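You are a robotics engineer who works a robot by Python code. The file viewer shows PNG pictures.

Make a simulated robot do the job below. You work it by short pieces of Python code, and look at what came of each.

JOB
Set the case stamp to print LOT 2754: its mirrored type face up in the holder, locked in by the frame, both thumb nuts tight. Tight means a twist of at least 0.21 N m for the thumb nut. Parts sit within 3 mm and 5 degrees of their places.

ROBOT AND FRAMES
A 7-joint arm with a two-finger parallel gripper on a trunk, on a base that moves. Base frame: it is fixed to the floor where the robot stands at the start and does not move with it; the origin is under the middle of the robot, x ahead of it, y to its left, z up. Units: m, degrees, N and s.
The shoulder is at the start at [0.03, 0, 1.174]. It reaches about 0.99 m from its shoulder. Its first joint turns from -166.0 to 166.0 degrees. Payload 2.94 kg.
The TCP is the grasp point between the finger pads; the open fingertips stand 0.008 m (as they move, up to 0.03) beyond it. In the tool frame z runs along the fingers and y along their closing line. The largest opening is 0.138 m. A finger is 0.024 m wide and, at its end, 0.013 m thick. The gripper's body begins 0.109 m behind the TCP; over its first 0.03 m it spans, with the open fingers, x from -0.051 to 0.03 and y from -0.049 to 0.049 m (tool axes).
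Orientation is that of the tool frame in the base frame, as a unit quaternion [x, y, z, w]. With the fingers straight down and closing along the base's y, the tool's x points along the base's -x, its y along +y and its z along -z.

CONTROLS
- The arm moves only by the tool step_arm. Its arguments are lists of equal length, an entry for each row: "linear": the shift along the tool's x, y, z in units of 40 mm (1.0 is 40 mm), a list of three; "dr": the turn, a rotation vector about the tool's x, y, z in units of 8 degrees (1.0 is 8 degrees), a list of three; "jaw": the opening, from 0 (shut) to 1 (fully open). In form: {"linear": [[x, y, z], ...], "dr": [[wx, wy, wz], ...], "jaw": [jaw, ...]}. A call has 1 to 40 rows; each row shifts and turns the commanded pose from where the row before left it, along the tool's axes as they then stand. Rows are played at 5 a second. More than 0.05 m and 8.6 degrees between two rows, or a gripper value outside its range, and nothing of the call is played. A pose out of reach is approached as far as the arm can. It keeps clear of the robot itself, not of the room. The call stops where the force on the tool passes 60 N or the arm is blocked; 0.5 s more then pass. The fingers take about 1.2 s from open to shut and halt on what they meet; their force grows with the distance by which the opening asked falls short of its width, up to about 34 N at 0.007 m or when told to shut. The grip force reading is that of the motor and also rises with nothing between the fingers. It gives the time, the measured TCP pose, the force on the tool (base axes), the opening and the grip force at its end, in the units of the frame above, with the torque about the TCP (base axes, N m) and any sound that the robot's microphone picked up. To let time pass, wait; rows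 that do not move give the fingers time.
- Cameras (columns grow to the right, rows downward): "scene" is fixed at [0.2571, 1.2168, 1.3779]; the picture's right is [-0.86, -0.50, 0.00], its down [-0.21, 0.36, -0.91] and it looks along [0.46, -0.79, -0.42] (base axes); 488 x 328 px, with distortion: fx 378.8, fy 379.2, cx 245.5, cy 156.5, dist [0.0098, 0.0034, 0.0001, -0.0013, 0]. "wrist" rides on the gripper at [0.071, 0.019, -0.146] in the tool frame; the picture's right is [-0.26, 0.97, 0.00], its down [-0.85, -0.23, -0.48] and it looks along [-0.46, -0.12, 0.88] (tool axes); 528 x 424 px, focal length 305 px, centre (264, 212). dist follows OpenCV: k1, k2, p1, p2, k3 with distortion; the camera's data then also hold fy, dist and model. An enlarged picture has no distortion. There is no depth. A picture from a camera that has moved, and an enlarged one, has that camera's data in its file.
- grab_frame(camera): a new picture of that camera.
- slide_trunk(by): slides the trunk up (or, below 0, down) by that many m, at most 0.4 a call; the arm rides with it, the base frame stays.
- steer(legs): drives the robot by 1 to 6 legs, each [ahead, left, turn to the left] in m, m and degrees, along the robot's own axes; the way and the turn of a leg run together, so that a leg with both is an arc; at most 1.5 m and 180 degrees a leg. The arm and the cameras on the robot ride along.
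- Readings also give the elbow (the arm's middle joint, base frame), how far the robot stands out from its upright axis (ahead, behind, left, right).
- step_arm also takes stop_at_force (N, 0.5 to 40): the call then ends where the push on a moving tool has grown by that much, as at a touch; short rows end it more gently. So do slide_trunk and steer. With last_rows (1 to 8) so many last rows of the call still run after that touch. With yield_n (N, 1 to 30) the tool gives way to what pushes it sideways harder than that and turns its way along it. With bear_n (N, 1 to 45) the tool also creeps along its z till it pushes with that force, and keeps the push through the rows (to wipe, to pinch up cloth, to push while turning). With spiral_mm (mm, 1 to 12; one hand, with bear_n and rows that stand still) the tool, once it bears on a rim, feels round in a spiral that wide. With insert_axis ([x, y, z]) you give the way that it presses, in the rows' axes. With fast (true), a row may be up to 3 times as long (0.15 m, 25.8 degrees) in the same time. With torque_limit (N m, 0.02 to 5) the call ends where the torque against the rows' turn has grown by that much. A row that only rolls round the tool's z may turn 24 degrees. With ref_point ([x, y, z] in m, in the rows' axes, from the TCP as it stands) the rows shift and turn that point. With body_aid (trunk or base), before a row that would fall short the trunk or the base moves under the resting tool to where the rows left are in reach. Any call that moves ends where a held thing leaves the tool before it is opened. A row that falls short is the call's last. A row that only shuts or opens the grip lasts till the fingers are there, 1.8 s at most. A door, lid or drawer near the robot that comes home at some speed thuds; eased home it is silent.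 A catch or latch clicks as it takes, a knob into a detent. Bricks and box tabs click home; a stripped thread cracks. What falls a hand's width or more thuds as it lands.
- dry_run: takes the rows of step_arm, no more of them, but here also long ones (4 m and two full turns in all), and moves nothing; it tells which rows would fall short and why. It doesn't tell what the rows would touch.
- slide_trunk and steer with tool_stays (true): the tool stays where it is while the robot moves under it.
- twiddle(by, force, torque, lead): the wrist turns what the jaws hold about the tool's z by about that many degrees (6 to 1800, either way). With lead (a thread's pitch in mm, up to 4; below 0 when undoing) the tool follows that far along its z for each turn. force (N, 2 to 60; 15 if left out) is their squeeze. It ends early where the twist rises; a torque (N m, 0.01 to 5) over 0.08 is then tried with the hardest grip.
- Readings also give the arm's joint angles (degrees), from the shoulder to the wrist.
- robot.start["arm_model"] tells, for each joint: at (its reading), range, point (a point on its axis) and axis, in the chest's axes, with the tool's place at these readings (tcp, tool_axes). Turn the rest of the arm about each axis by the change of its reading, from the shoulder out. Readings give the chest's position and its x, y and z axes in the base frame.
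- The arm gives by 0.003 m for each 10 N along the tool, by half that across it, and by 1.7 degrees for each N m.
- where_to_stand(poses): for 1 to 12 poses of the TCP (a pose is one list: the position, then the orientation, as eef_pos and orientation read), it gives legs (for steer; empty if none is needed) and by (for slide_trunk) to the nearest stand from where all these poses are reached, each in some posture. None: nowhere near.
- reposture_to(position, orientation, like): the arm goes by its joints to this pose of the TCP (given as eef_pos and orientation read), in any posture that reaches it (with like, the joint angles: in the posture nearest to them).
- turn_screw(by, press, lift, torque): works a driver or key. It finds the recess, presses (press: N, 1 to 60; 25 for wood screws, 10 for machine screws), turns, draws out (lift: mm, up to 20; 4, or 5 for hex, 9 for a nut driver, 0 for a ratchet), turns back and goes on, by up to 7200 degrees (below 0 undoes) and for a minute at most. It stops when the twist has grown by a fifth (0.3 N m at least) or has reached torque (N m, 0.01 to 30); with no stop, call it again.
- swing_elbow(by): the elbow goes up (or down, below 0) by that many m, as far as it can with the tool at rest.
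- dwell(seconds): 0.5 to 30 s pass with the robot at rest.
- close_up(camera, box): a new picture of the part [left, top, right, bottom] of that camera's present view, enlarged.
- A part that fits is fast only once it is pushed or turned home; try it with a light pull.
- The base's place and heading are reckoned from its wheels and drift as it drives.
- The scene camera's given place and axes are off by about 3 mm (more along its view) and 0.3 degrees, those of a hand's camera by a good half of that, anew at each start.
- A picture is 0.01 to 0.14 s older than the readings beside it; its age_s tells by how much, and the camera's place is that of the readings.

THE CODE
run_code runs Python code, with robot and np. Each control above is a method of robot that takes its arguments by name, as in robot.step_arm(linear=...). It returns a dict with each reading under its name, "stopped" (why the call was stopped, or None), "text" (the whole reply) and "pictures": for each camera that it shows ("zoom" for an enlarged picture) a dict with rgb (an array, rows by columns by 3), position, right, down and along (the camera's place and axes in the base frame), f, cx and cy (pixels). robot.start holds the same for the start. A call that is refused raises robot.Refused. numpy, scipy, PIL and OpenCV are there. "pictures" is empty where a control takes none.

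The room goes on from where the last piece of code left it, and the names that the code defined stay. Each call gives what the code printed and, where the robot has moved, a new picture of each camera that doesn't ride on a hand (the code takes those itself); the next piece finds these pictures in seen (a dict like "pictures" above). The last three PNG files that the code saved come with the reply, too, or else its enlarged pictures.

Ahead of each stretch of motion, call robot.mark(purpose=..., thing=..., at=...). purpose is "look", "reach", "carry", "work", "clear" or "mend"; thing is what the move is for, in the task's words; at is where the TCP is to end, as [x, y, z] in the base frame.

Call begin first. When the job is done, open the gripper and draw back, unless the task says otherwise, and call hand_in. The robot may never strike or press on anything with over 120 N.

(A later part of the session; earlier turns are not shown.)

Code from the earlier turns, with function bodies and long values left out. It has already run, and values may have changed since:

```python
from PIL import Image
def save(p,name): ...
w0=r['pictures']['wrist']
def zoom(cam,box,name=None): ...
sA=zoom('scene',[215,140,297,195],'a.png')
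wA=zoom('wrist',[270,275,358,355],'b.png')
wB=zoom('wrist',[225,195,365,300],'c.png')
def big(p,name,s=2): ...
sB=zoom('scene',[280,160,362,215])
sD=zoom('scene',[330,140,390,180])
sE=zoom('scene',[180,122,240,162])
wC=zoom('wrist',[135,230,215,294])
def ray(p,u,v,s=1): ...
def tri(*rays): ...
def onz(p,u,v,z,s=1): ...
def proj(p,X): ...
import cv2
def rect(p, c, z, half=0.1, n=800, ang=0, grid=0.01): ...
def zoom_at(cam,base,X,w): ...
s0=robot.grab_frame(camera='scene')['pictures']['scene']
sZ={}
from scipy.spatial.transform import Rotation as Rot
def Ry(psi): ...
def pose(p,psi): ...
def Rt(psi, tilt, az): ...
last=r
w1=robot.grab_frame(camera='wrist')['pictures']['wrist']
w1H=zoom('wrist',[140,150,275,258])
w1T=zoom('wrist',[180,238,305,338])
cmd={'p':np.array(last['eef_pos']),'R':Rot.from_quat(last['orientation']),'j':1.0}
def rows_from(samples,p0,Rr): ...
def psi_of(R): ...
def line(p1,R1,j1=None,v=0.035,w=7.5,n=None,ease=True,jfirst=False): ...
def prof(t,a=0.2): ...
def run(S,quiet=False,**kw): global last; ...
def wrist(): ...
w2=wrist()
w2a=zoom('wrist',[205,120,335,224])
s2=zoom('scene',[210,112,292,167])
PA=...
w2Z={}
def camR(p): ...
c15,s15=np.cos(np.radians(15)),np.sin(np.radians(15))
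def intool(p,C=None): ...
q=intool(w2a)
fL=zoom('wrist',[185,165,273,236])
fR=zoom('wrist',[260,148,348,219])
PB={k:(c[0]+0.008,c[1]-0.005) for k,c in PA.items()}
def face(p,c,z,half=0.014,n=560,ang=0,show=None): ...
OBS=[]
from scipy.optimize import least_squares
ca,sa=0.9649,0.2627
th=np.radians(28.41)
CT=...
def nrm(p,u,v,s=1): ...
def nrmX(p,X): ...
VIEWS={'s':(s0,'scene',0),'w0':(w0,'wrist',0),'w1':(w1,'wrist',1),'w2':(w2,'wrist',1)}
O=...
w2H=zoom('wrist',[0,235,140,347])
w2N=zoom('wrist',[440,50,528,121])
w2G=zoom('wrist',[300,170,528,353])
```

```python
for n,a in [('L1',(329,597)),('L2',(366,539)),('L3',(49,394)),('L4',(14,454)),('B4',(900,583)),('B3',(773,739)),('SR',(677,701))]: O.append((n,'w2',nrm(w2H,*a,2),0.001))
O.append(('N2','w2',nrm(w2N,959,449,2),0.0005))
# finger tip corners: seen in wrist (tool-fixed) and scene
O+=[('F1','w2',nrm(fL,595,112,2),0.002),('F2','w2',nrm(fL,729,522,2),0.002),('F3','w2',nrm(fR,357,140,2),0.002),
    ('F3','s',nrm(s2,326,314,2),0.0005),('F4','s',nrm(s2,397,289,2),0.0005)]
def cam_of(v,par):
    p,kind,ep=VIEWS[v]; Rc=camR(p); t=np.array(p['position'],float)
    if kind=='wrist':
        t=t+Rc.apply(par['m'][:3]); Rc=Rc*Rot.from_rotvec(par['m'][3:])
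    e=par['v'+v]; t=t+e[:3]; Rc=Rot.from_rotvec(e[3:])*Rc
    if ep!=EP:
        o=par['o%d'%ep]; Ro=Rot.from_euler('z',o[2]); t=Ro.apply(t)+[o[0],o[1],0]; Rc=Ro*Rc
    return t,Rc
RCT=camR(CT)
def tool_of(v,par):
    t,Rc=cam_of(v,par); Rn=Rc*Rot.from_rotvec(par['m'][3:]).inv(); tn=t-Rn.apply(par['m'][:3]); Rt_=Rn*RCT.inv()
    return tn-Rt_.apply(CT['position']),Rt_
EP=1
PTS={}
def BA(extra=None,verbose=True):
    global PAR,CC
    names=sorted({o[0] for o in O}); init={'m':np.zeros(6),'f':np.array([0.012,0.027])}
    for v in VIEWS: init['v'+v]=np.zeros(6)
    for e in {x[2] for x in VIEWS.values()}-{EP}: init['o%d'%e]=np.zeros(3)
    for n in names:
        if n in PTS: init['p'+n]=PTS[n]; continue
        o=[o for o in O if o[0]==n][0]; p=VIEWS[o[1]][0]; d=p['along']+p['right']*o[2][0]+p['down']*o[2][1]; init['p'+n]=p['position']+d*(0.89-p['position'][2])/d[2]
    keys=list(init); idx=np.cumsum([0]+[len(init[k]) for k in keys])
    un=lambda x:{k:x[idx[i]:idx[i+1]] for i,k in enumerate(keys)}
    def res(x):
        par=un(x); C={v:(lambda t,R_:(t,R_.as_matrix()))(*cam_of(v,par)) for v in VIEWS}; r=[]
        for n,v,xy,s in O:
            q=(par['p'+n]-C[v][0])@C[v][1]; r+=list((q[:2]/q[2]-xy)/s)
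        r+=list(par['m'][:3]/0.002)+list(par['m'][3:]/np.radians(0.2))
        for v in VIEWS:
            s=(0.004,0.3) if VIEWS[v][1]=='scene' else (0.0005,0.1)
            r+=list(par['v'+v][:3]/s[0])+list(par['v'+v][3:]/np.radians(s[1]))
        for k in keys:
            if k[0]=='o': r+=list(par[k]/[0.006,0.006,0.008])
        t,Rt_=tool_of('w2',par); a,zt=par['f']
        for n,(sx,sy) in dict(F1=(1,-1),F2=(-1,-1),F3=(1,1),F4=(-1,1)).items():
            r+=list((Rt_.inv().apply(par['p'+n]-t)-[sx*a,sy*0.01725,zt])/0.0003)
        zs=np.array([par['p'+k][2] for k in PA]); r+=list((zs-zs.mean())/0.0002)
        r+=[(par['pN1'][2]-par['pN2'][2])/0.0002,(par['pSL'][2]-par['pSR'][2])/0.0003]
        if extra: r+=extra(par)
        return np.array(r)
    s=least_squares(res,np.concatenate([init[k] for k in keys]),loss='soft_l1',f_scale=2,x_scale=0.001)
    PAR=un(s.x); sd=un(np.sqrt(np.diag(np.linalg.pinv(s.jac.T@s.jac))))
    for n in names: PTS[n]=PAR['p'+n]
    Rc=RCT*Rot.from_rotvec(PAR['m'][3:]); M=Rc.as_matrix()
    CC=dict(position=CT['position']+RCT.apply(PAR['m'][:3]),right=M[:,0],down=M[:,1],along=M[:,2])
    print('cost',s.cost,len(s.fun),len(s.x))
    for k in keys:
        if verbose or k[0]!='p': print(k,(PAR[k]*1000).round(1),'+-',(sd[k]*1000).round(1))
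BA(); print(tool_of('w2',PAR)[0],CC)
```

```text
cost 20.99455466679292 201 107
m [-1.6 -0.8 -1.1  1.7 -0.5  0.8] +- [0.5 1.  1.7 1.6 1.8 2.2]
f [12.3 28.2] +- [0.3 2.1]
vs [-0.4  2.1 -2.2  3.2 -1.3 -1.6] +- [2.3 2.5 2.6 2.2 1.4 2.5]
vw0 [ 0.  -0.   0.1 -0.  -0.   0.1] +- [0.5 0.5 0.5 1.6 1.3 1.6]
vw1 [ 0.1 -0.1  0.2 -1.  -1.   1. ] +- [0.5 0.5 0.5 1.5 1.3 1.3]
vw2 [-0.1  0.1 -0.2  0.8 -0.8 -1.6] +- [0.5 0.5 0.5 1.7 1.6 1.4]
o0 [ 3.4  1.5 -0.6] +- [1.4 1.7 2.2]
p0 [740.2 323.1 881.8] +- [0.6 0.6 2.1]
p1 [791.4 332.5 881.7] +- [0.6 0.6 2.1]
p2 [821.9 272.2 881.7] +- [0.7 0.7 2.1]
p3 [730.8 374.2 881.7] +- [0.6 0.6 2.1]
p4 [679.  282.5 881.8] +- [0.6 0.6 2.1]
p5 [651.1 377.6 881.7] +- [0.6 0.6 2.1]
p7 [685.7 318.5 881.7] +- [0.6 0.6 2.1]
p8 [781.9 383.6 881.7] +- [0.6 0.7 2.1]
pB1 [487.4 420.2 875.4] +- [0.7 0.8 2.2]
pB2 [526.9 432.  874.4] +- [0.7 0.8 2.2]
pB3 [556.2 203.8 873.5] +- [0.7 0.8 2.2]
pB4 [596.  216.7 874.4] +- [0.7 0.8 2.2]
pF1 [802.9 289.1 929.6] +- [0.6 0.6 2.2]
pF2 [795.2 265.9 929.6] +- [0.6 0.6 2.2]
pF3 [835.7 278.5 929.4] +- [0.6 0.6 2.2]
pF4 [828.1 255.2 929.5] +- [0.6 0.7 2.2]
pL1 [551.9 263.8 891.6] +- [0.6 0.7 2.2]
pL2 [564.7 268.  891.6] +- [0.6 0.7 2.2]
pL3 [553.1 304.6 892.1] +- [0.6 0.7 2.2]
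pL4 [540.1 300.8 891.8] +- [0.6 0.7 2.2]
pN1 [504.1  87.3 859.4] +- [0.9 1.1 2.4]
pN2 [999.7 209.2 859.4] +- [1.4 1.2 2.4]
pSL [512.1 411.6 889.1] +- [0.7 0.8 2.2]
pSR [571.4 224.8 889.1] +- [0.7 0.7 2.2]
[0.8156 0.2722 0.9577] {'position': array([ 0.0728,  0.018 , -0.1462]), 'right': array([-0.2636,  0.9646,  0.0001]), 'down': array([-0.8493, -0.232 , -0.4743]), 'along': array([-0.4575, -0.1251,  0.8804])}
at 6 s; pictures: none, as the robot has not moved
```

```python
def fix(p,v):
    t,Rc=cam_of(v,PAR); M=Rc.as_matrix(); return {**p,'position':t,'right':M[:,0],'down':M[:,1],'along':M[:,2]}
def fixw(p):
    Rc=camR(p); t=p['position']+Rc.apply(PAR['m'][:3]); M=(Rc*Rot.from_rotvec(PAR['m'][3:])).as_matrix(); return {**p,'position':t,'right':M[:,0],'down':M[:,1],'along':M[:,2]}
HC=(PTS['SL']+PTS['SR'])/2; HC[2]=0; d=PTS['SL']-PTS['SR']; HA=np.degrees(np.arctan2(d[1],d[0]))-90; RH=Rot.from_euler('z',HA,degrees=True)
toH=lambda X:(RH.inv().apply(np.array(X)-HC)*1000).round(1)
fromH=lambda x,y,z:HC+RH.apply(np.array([x,y,z])/1000)
print(HC,HA,np.linalg.norm(d))
for k in ('L1','L2','L3','L4','B1','B2','B3','B4'): print(k,toH(PTS[k]))
a0,a1,a2,aS=fix(wB,'w0'),fix(w1H,'w1'),fix(w2H,'w2'),fix(sB,'s')
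def T(*a):
    X,e=tri(*[ray(p,u,v,2) for p,u,v in a]); return toH(X),e
print('LOT shoulder +y -x',T((a0,459,474),(a1,402,475),(a2,38,345),(aS,543,246)))
print('LOT shoulder +y +x',T((a0,504,534),(a1,466,546),(a2,90,240),(aS,446,238)))
print('LOT shoulder -y -x',T((a0,284,563),(a1,224,581),(aS,548,146)))
print('blk in -x',T((a0,673,320),(a1,618,290),(aS,578,386)))
print('blk in +x',T((a0,752,443),(a1,729,436),(aS,390,371)))
print('rail top -x at right',T((a0,263,524),(a1,200,539),(aS,587,169)))
print('rail top +x at right',T((a1,322,674),(a2,534,358),(aS,413,154)))
def ruler(p,z,name,c=(0,0),half=0.075,n=1200):
    im,bk=rect(p,fromH(*c,0),z,half=half,n=n,ang=HA); return im[n//2-n//5:n//2+n//5]
Image.fromarray(np.vstack([ruler(a1,0.8745,''),ruler(a0,0.8745,'')])).point(lambda v:min(255,int(v*1.6))).save('a.png')
b2=fix(w2a,'w2'); bs=fix(sZ['2'],'s')
c2=PTS['2']; R2=Rot.from_euler('z',-17.6,degrees=True)
for nm,a,b in [('top',(465,231),(492,314)),('top',(612,192),(443,292)),('sh',(426,186),(499,401)),('sh',(644,127),(430,366)),('sh',(470,337),(563,373)),('bot',(638,100),(431,415))]:
    X,e=tri(ray(b2,*a,2),ray(bs,*b,2)); print(nm,(R2.inv().apply(X-c2)*1000).round(1),e)
```

```text
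[0.5417 0.3182 0.    ] 17.59948264290459 0.19600802131820727
L1 [ -6.7 -55.  891.6]
L2 [  6.8 -54.8 891.6]
L3 [  6.7 -16.4 892.1]
L4 [ -6.9 -16.1 891.8]
B1 [-20.9 113.7 875.4]
B2 [ 20.3 113.  874.4]
B3 [ -20.8 -113.5  873.5]
B4 [  21.  -113.1  874.4]
LOT shoulder +y -x (array([-10.8,  -7.2, 874.2]), [0.34, 0.43, 0.36, 0.63])
LOT shoulder +y +x (array([ 11.1,  -6.9, 874. ]), [0.27, 0.17, 0.38, 0.47])
LOT shoulder -y -x (array([-11.1, -57.5, 874.6]), [0.01, 0.07, 0.08])
blk in -x (array([-20.5,  58.3, 874.2]), [0.64, 0.68, 0.31])
blk in +x (array([ 20.6,  57.5, 873.2]), [0.39, 0.3, 0.49])
rail top -x at right (array([-20.8, -57.7, 869.4]), [0.19, 0.25, 0.07])
rail top +x at right (array([ 21.2, -58. , 869.1]), [0.57, 0.27, 0.43])
top [-7.1  7.4 -0.3] [0.34, 0.34]
top [6.9 7.6 0. ] [0.07, 0.07]
sh [-10.8   8.3 -17.5] [0.19, 0.19]
sh [ 11.    7.8 -17.5] [0.15, 0.15]
sh [-11.1  -8.  -16.6] [0.39, 0.39]
bot [ 11.    7.7 -28.4] [0.17, 0.17]
at 6 s; pictures: a.png
```

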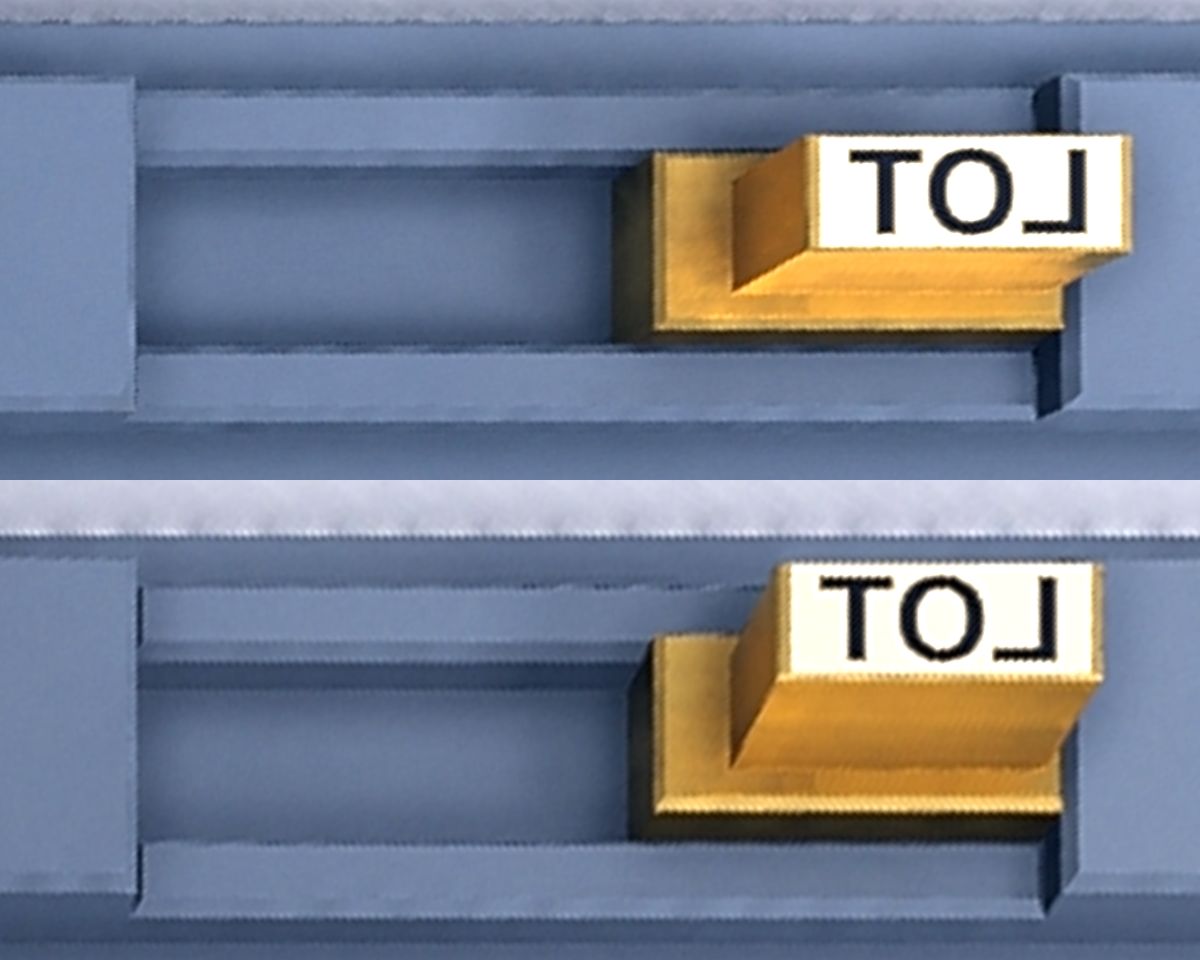

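```python
q=[onz(b2,u,v,0.8642,2) for u,v in [(426,186),(644,127),(681,281),(470,337)]]; print([round(np.linalg.norm(q[i]-q[i-1])*1000,2) for i in range(4)])
t,Rt_=tool_of('w2',PAR); print(t,psi_of(Rt_),np.degrees((Rt_*cmd['R'].inv()).as_rotvec()))
cmd['p']=t.copy(); cmd['R']=Rt_
robot.mark(purpose='reach',thing='type 2',at=[0.8219,0.2722,0.899])
def path(wps,v=0.03,w=7.5,blend=0.03,jaws=None,vend=0.008,v0=0.01,acc=0.009):
    """smooth path through waypoints (p,R[,jaw]); corners rounded; slow at both ends"""
    Ps=[cmd['p']]+[np.array(x[0],float) for x in wps]; Rs=[cmd['R']]+[x[1] for x in wps]
    J=[]; j=cmd['j']
    for x in wps: j=x[2] if len(x)>2 and x[2] is not None else j; J.append(j)
    m=len(wps); L=[max(np.linalg.norm(Ps[i+1]-Ps[i]),1e-6) for i in range(m)]
    def at(u):
        i=min(int(u),m-1); a=u-i; p=Ps[i]+(Ps[i+1]-Ps[i])*a
        for k in (i,i+1):
            if 0<k<m:
                b=min(blend,L[k-1]/2,L[k]/2); s=(a*L[i] if k==i else -(1-a)*L[i])
                if abs(s)<b:
                    tt=(s+b)/(2*b); A_=Ps[k]-(Ps[k]-Ps[k-1])/L[k-1]*b; B_=Ps[k]+(Ps[k+1]-Ps[k])/L[k]*b
                    p=(1-tt)**2*A_+2*tt*(1-tt)*Ps[k]+tt**2*B_
        return p,Rs[i]*Rot.from_rotvec((Rs[i].inv()*Rs[i+1]).as_rotvec()*a),J[i]
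    U=np.linspace(0,m,150*m+1); D=[at(u) for u in U]
    ds=np.array([np.linalg.norm(D[i+1][0]-D[i][0]) for i in range(len(U)-1)]); da=np.array([np.degrees((D[i][1].inv()*D[i+1][1]).magnitude()) for i in range(len(U)-1)])
    s=np.cumsum(ds); vv=np.minimum(v,np.minimum(np.sqrt(v0**2+2*acc*s),np.sqrt(vend**2+2*acc*0.6*(s[-1]-s))))
    tt=np.r_[0,np.cumsum(np.maximum(ds/vv,da/w)+1e-9)]; n=int(np.ceil(tt[-1]))
    return [at(np.interp(tt[-1]*(i+1)/n,tt,U)) for i in range(n)]
r=run(path([([0.8219,0.2722,0.925],Ry(-107.6)),([0.8219,0.2722,0.899],Ry(-107.6))],v=0.015,vend=0.004,v0=0.006),quiet=True)
w3=wrist(); w3a=zoom('wrist',[205,160,335,264]); big(w3a,'a.png')
f=face(fixw(w3a),PTS['2'],0.8817); print(f[:3])
f=face(intool(w3a,CC),(0,0),0.899-0.8817); print(f[:3])
s3=zoom('scene',[210,122,292,177]); big(s3,'b.png')
```

```text
[np.float64(16.0), np.float64(21.94), np.float64(15.93), np.float64(21.85)]
[0.8156 0.2722 0.9577] -108.07067914751045 [-0.0247  0.1731 -0.0708]
stopped: None | pos [0.8227, 0.2731, 0.9001] err mm [0.8 0.9 1.1] rot err [ 0.36 -0.3   0.03] F [1.0, -0.4, -0.2] T [0.05, 0.01, -0.02] grip 0.0345 0.0
(array([0.8209, 0.2717, 0.8817]), np.float64(-17.69652070906816), array([13.0079, 14.1977, 13.1312, 14.0561]))
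(array([ 0.0002, -0.0007,  0.0173]), np.float64(0.2688163459795061), array([12.9305, 13.9781, 13.0576, 14.1381]))
at 8 s; pictures: scene, a.png, b.png
```

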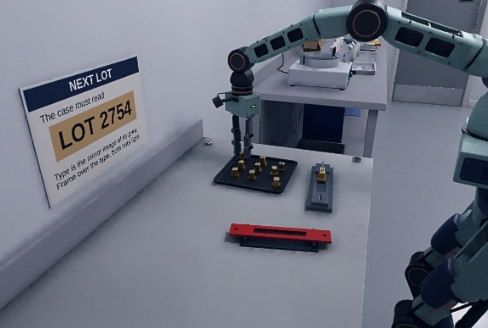

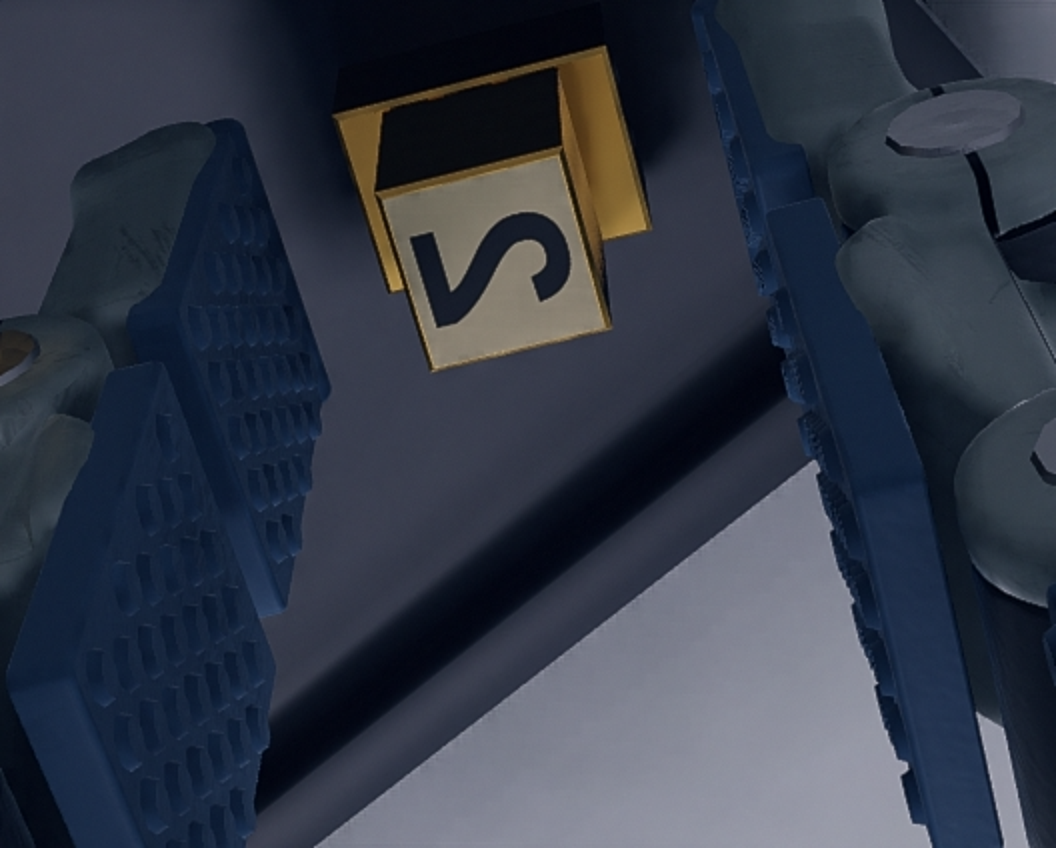

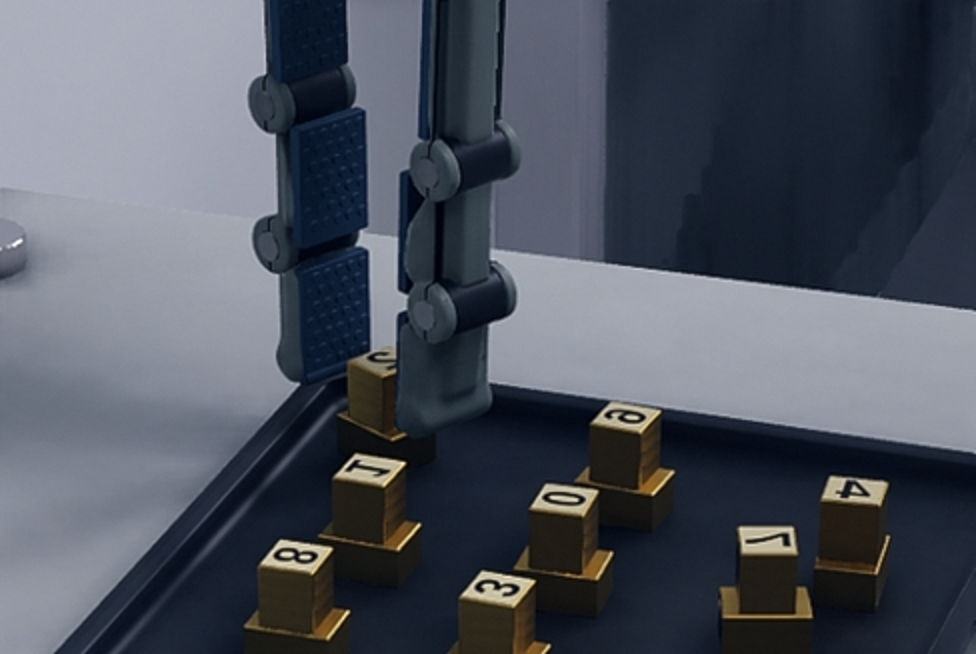

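```python
def add_faces(v,w,keys):
    VIEWS[v]=(w,'wrist',EP)
    for k in keys:
        z=zoom_at('wrist',fixw(w),PTS[k],88); zf=fixw(z)
        try:
            f=face(zf,PTS[k],PTS[k][2]); ok=np.all(np.abs(f[2]-13.6)<1.1); print(k,((f[0]-PTS[k])*1000).round(1),round(f[1],1),f[2].round(1),ok)
            if ok: O.append((k,v,nrmX(zf,f[0]),0.0005))
        except Exception as e: print(k,e)
add_faces('w3',w3,'20138')
def hold(j,n=1): return [(cmd['p'],cmd['R'],j)]*n
r=run(hold(0.0))
w4=wrist(); w4a=zoom('wrist',[205,150,335,254]); big(w4a,'a.png')
f=face(intool(w4a,CC),(0,0),0.0173); print(f[:3])
s4=zoom('scene',[210,122,292,177]); big(s4,'b.png')
```

```text
2 [-0.9 -0.5  0. ] -17.8 [13.  14.1 13.1 14. ] True
0 [-0.6 -0.7  0. ] 13.5 [14.1 13.1 14.1 13.1] True
1 [-0.9 -0.7  0. ] 8.5 [14.1 13.1 14.1 13.1] True
3 [-0.5 -1.   0. ] 8.5 [14. 13. 14. 13.] True
8 [-0.9 -0.9  0. ] 11.5 [13.9 13.  14.  12.9] True
stopped: None | pos [0.8228, 0.2731, 0.9001] err mm [0.9 0.9 1.1] rot err [ 0.36 -0.3   0.03] F [-0.5, -0.1, 0.3] T [0.0, 0.04, -0.02] grip 0.014 34.1
t: 8.6
eef_pos: [0.8228, 0.2731, 0.9001]
orientation: [0.807, 0.591, 0.004, -0.001]
ft_force: [-0.5, -0.1, 0.3]
mean force: [0.26, -0.2, -0.05]
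ft_torque: [0.0, 0.04, -0.02]
grip_width: 0.014
gripper_force: 34.1
joint angles: [-16.1, 65.6, -10.6, 50.6, 11.0, 64.4, 114.3]
elbow: [0.4934, 0.2247, 1.2933]
joints allow a turn about the tool's z of: [70.0, -310.0]
trunk travel left (down, up): [-0.394, 0.059]
robot x, y, heading: [0.1371, 0.1374, -0.1]
stands out: [0.75, 0.283, 0.292, 0.283]
chest position: [0.1346, 0.1362, 1.1742]
chest axes: [[1.0, -0.002, 0.0], [0.002, 1.0, 0.0], [0.0, 0.0, 1.0]]
(array([-0.0035, -0.0005,  0.0173]), np.float64(1.8062805034453155), array([12.8476, 20.855 , 11.1045, 20.9657]))
at 9 s; pictures: scene, a.png, b.png
```

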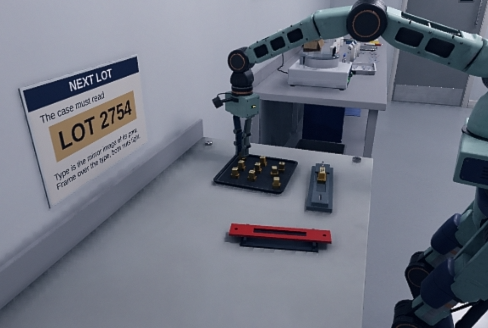

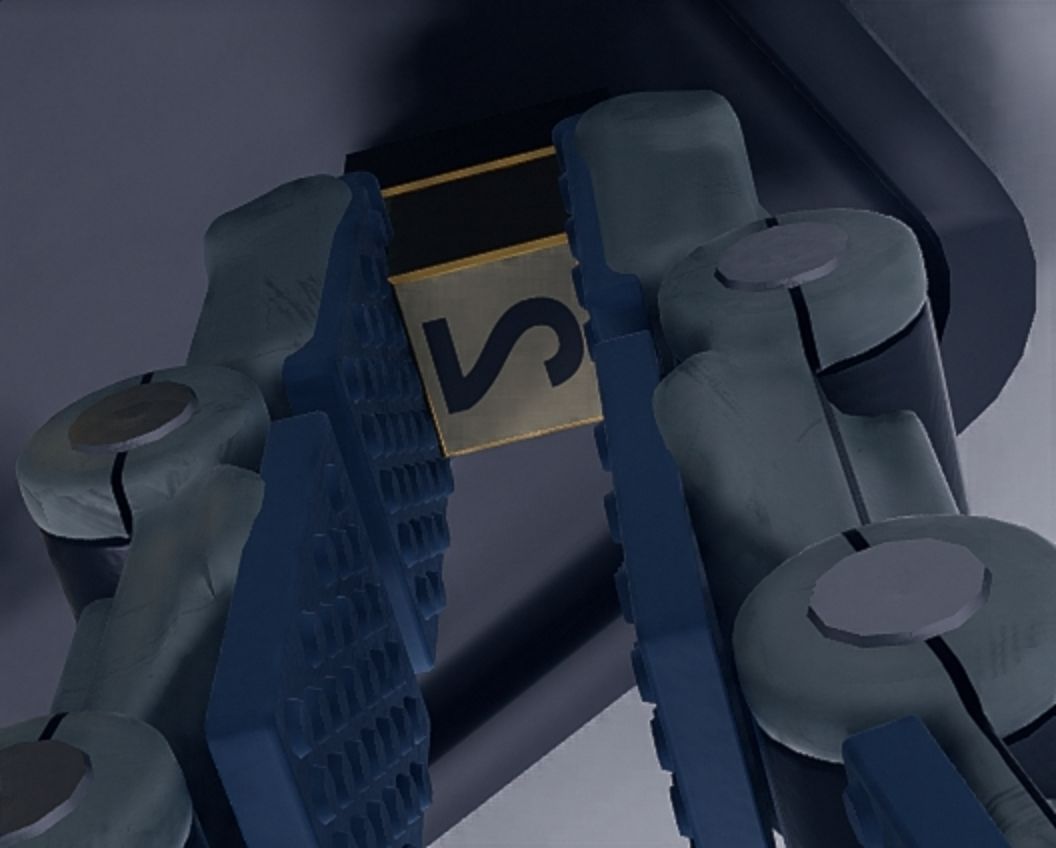

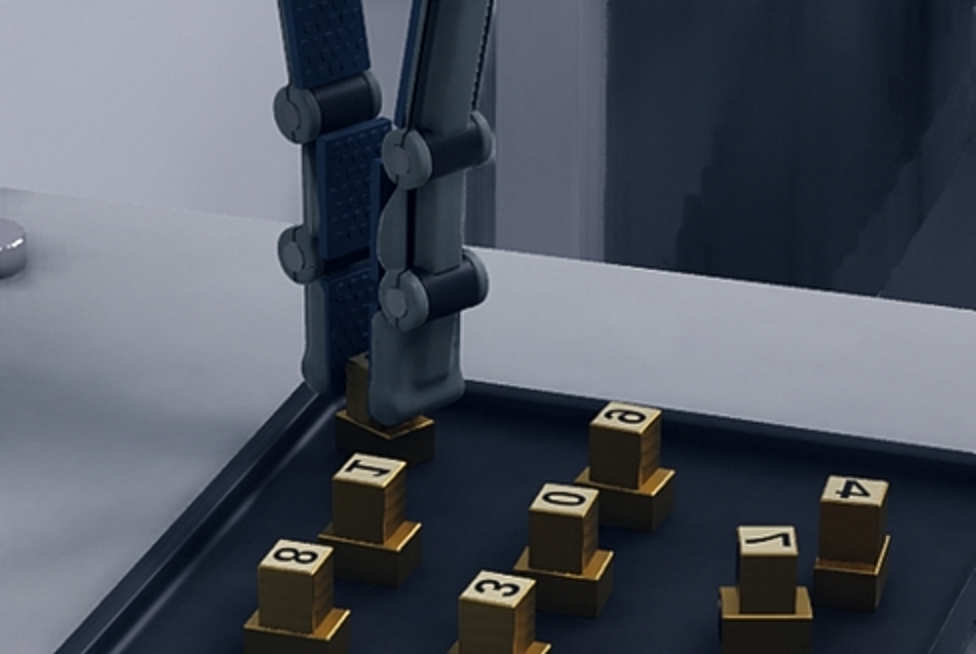

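```python
BA(verbose=False)
def setH():
    global HC,HA,RH
    HC=(PTS['SL']+PTS['SR'])/2; HC[2]=0; d=PTS['SL']-PTS['SR']; HA=np.degrees(np.arctan2(d[1],d[0]))-90; RH=Rot.from_euler('z',HA,degrees=True); print('H',HC,HA,PTS['L1'][2],PTS['2'])
setH()
t,Rt_=tool_of('w3',PAR); print(t,np.degrees((Rt_*cmd['R'].inv()).as_rotvec()))
tg=fromH(0,3,930)
robot.mark(purpose='carry',thing='type 2',at=fromH(0,1,909).tolist())
r=run(path([([0.8219,0.2722,0.962],Ry(-107.6)),([tg[0],tg[1],0.962],Ry(HA-90)),(tg,Ry(HA-90))],blend=0.025,vend=0.005),quiet=True)
w5=wrist(); big(w5,'a.png'); w5a=zoom('wrist',[190,120,350,248]); big(w5a,'b.png'); s5=zoom('scene',[280,150,362,205]); big(s5,'c.png')
```

```text
cost 23.661882294740657 217 113
m [-1.5 -0.8 -1.1  1.9 -1.4  1. ] +- [0.5 1.  1.7 1.6 1.8 2.1]
f [12.3 28.2] +- [0.3 2.1]
vs [-0.   1.8 -2.5  3.1 -1.  -1.9] +- [2.3 2.4 2.7 2.2 1.3 2.4]
vw0 [ 0.  -0.   0.1  0.   0.1  0.2] +- [0.5 0.5 0.5 1.6 1.3 1.6]
vw1 [ 0.1 -0.1  0.1 -0.9 -0.6  1.1] +- [0.5 0.5 0.5 1.5 1.3 1.3]
vw2 [-0.7 -0.1 -0.6  0.2 -0.7 -1.1] +- [0.5 0.4 0.4 1.5 1.4 1.2]
vw3 [ 0.6  0.2  0.3  0.6  0.1 -0.8] +- [0.5 0.4 0.4 1.6 1.5 1.3]
o0 [ 3.2  1.5 -0.5] +- [1.4 1.7 2.1]
H [0.5413 0.318  0.    ] 17.581546073462505 0.8914092120082312 [0.8214 0.2719 0.8815]
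[0.8222 0.2719 0.9002] [ 0.2076 -0.1763  0.1482]
stopped: None | pos [0.5404, 0.3202, 0.9301] err mm [ 0.  -0.6  0.1] rot err [ 0.09 -0.07  0.14] F [-0.1, 0.2, -0.6] T [0.0, -0.03, -0.02] grip 0.014 33.6
at 12 s; pictures: scene, a.png, b.png, c.png
```

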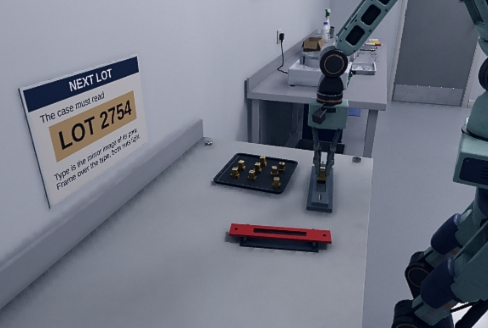

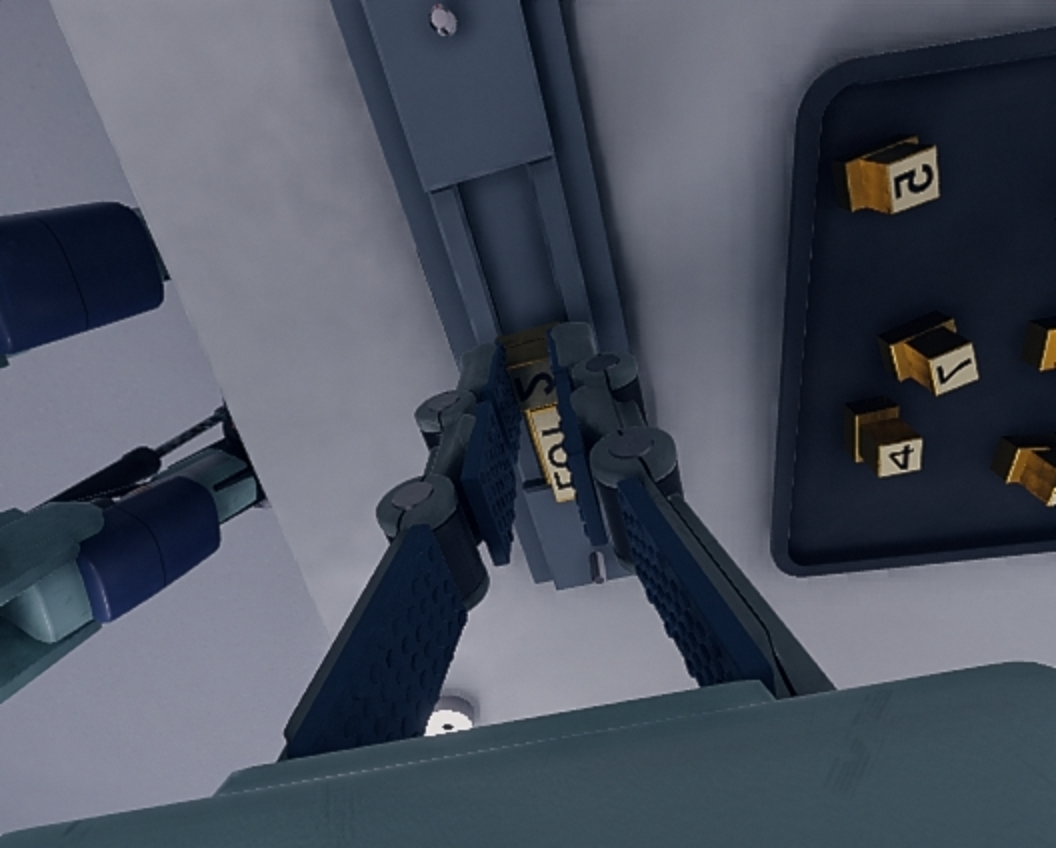

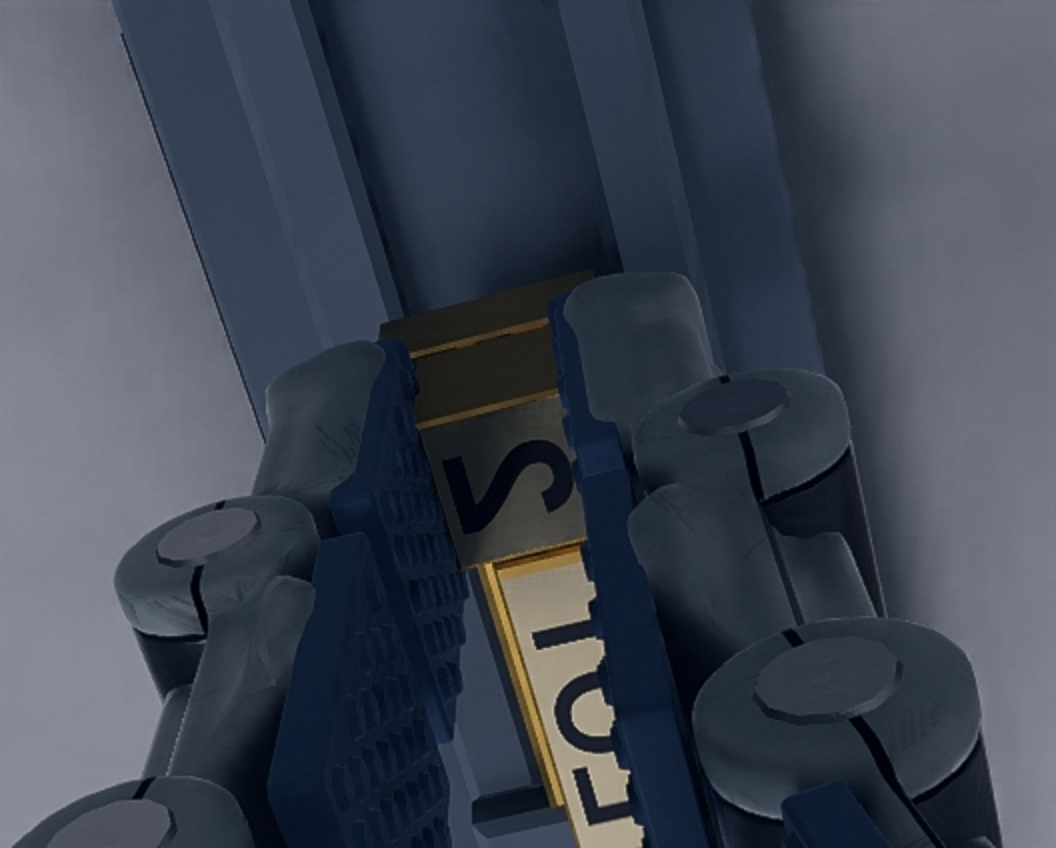

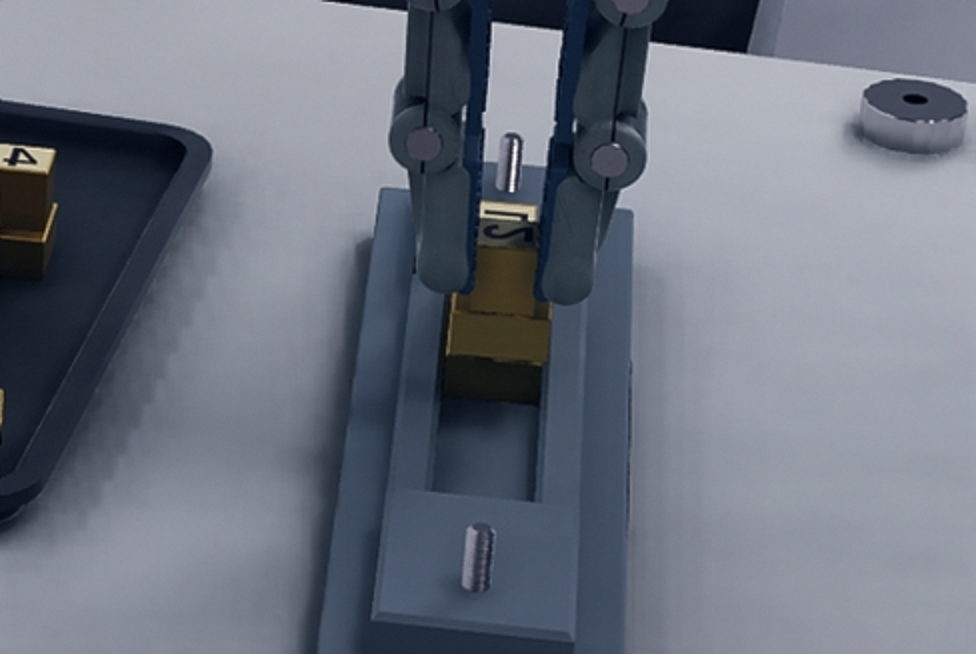

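```python
add_faces('w5',w5,'574')
def bright(p,name,g=1.7,s=2):
    im=Image.fromarray(np.clip(p['rgb']*float(g),0,255).astype(np.uint8)); im.resize((im.width*s,im.height*s),Image.BICUBIC).save(name)
w5b=zoom('wrist',[170,0,320,120]); bright(w5b,'a.png')
w5c=zoom('wrist',[220,195,350,299]); bright(w5c,'b.png')
w5d=zoom('wrist',[180,325,268,396]); big(w5d,'c.png')
```

```text
5 [ 0.5 -0.3  0. ] 24.1 [14.1 13.1 14.1 13.2] True
7 [ 1.  -0.9  0. ] 29.7 [14.2 13.2 14.2 13.1] True
4 [ 0.8 -1.2  0. ] 16.3 [13.1 14.2 13.1 14.1] True
at 12 s; pictures: a.png, b.png, c.png
```

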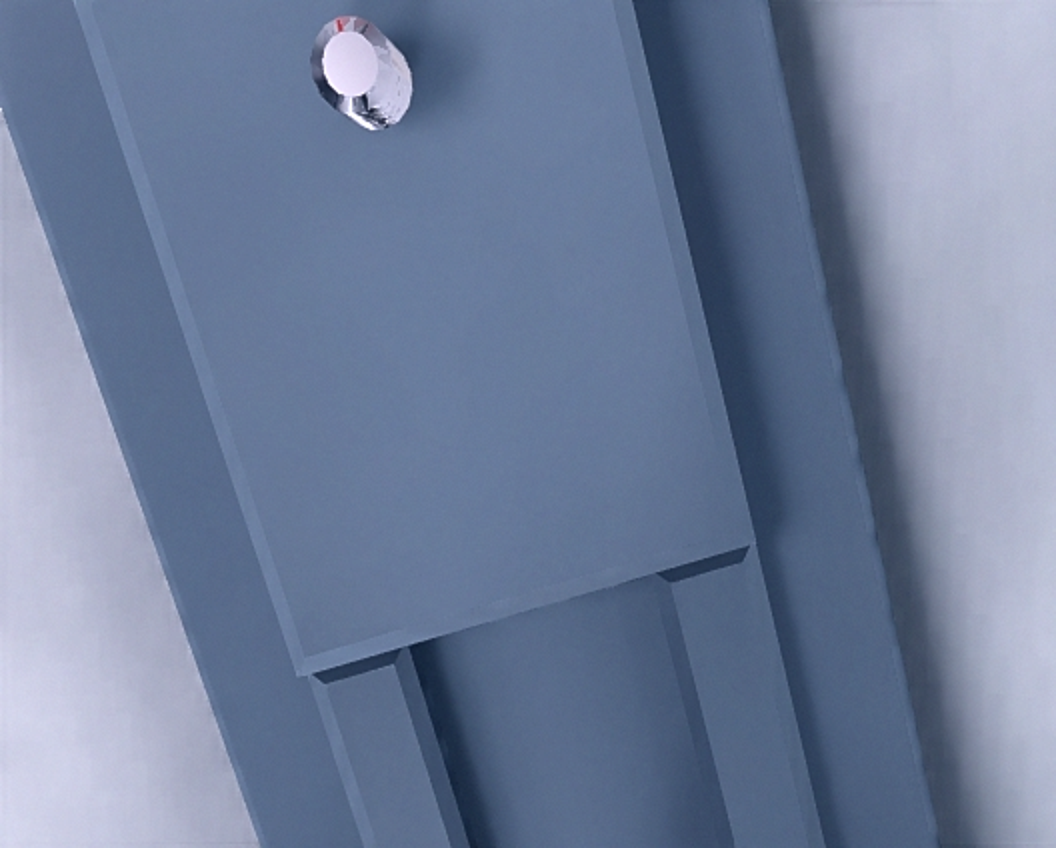

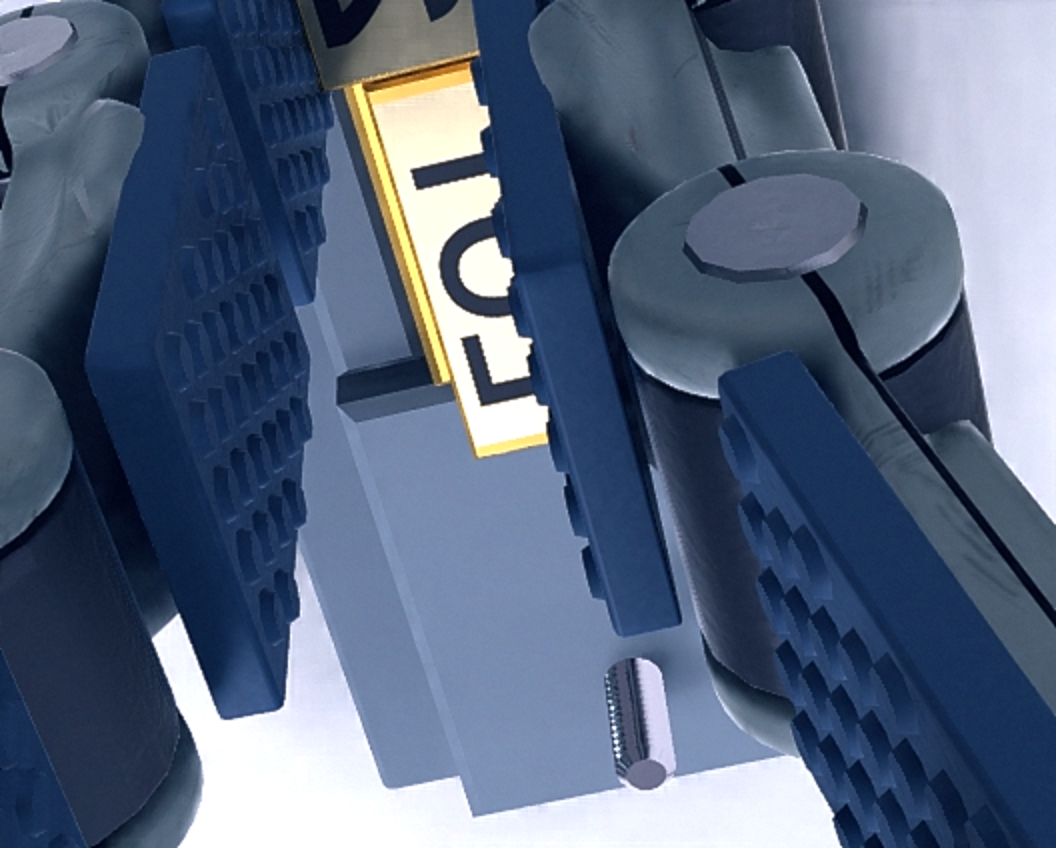

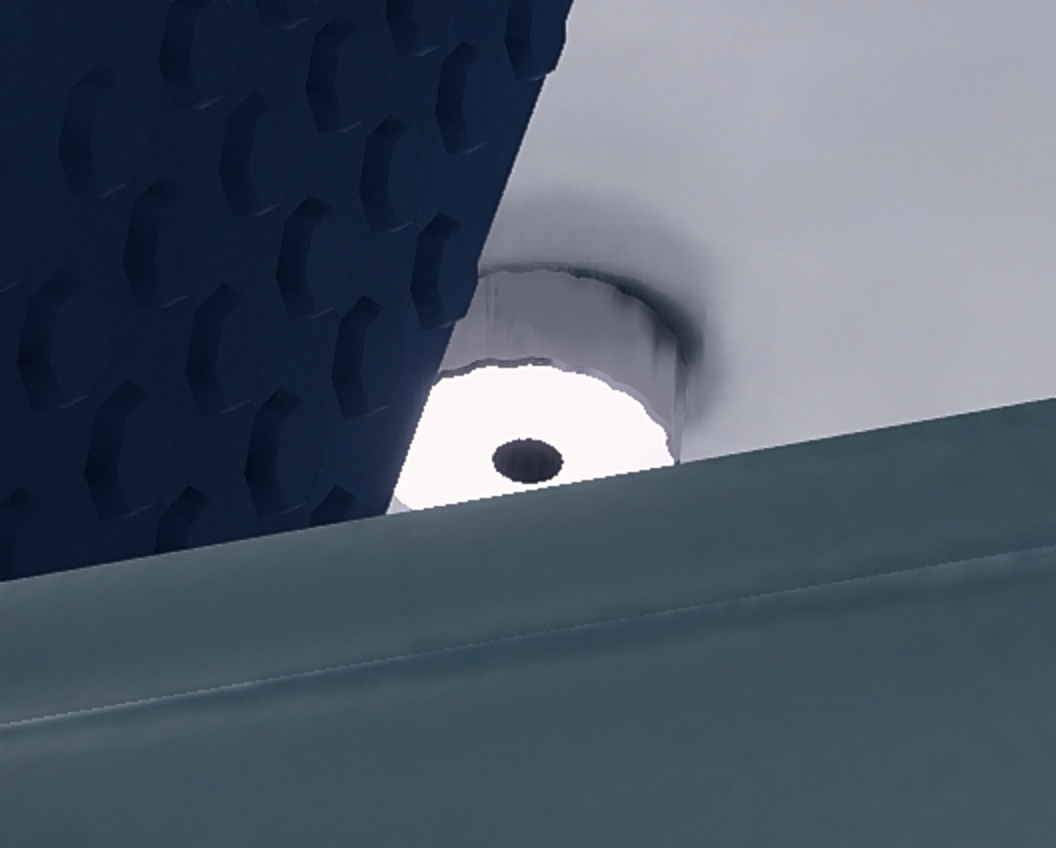

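```python
O+=[('SL','w5',nrm(w5b,350,64,2),0.0005),('SR','w5',nrm(w5c,646,774,2),0.0005),('L1','w5',nrm(w5c,476,458,2),0.001),('L4','w5',nrm(w5c,364,93,2),0.001),('N1','w5',nrm(w5d,528,461,2),0.0005),('B3','w5',nrm(w5c,474,816,2),0.002)]
BA(verbose=False); setH()
b=fix(w5b,'w5'); c=fix(w5c,'w5'); a=fix(w5a,'w5')
zb=PTS['L1'][2]-0.0175
print('blk edge',[toH(onz(b,u,v,zb-0.002,2)) for u,v in [(297,676),(755,543)]])
print('rail top in',[toH(onz(b,u,v,zb-0.004,2)) for u,v in [(395,664),(670,581),(450,846),(733,846)]])
print('rail low in',[toH(onz(b,u,v,zb-0.0055,2)) for u,v in [(410,647),(655,573),(469,846),(717,846)]])
print('right blk',[toH(onz(c,u,v,zb-0.002,2)) for u,v in [(337,406),(432,385)]])
t,Rt_=tool_of('w5',PAR); print('tool',toH(t),np.degrees((Rt_*Ry(HA-90).inv()).as_rotvec()))
s5f=fix(s5,'s')
for p,q in [((380,324),(546,365)),((592,270),(446,355)),((416,426),(535,251))]:
    X,e=tri(ray(a,*p,2),ray(s5f,*q,2)); print(toH(X),e,(Rt_.inv().apply(X-t)*1000).round(1))
q=intool(w4a,CC); print([(onz(q,u,v,z,2)*1000).round(1) for u,v,z in [(345,155,0.0472),(388,279,0.0192),(445,457,0.0187)]])
```

```text
cost 27.008522043719722 241 119
m [-1.1 -1.2 -0.9  0.6 -2.8 -0.2] +- [0.4 1.  1.7 1.3 1.5 1.8]
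f [12.3 28.2] +- [0.3 2.1]
vs [-0.5  0.9 -1.3  3.7 -0.5 -0.9] +- [2.2 2.1 2.5 2.  1.3 2.3]
vw0 [ 0.  -0.   0.2  0.6 -0.1  0. ] +- [0.5 0.5 0.5 1.5 1.2 1.6]
vw1 [-0.1 -0.2  0.2 -0.7 -0.3  1.4] +- [0.5 0.5 0.5 1.3 1.2 1.1]
vw2 [-0.7 -0.2 -0.4  0.  -0.9 -1. ] +- [0.5 0.4 0.4 1.4 1.4 1.1]
vw3 [ 0.4  0.1  0.5  0.4  0.3 -0.7] +- [0.4 0.4 0.4 1.5 1.5 1.2]
vw5 [ 0.3  0.2 -0.5 -0.2  0.8  0.1] +- [0.4 0.4 0.4 1.4 1.5 1.2]
o0 [ 2.9  1.5 -0.5] +- [1.3 1.5 2. ]
H [0.541  0.3177 0.    ] 17.65466863149898 0.8918618322560302 [0.8213 0.2718 0.8818]
blk edge [array([-21.2,  58. , 872.4]), array([ 21. ,  57.9, 872.4])]
rail top in [array([-12.7,  56.5, 870.4]), array([ 13. ,  56.7, 870.4]), array([-12.9,  39.9, 870.4]), array([ 12.7,  33. , 870.4])]
rail low in [array([-11.2,  57.4, 868.9]), array([ 11.8,  57.5, 868.9]), array([-11.4,  39.2, 868.9]), array([ 11.2,  33.1, 868.9])]
right blk [array([-21.2, -58.9, 872.4]), array([-11.5, -59. , 872.4])]
tool [ -0.5   2.3 930.1] [ 0.1199 -0.0091  0.1375]
[-11.8   9.4 883. ] [0.15, 0.15] [  7.  -11.3  47.1]
[ 10.5   9.4 883. ] [0.39, 0.39] [ 6.9 11.  47.1]
[ -7.    9.2 911.6] [0.22, 0.22] [ 6.9 -6.5 18.5]
[array([  7. , -11.5,  47.2]), array([ 6.7, -6.9, 19.2]), array([-8.1, -6.8, 18.7])]
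at 12 s; pictures: none, as the robot has not moved
```

```python
def dH(x,y,z): return cmd['p']+RH.apply(np.array([x,y,z])/1000)
Rn=Rot.from_rotvec(np.radians([-0.1,0,-0.13]))*cmd['R']
S=[(dH(0.5,1.0,-3),Rn,0),(dH(0.65,1.3,-7),Rn,0),(dH(0.65,1.3,-10.5),Rn,0),(dH(0.65,1.3,-13),Rn,0),(dH(0.65,1.3,-15),Rn,0),(dH(0.65,1.1,-17),Rn,0),(dH(0.65,0.7,-18.7),Rn,0)]
r=run(S,quiet=True,stop_at_force=4)
def look(box=[190,120,350,248],sb=[280,150,362,205]):
    w=wrist(); wa=zoom('wrist',box); bright(wa,'a.png',1.5); s=zoom('scene',sb); big(s,'b.png'); return w,wa,s
w6,w6a,s6=look([180,60,400,237])
```

```text
stopped: None | pos [0.5414, 0.3221, 0.9126] err mm [0.6 0.4 1.3] rot err [0.17 0.09 0.21] F [-1.0, 0.0, -0.5] T [-0.01, 0.04, -0.02] grip 0.014 33.7
at 14 s; pictures: scene, a.png, b.png
```

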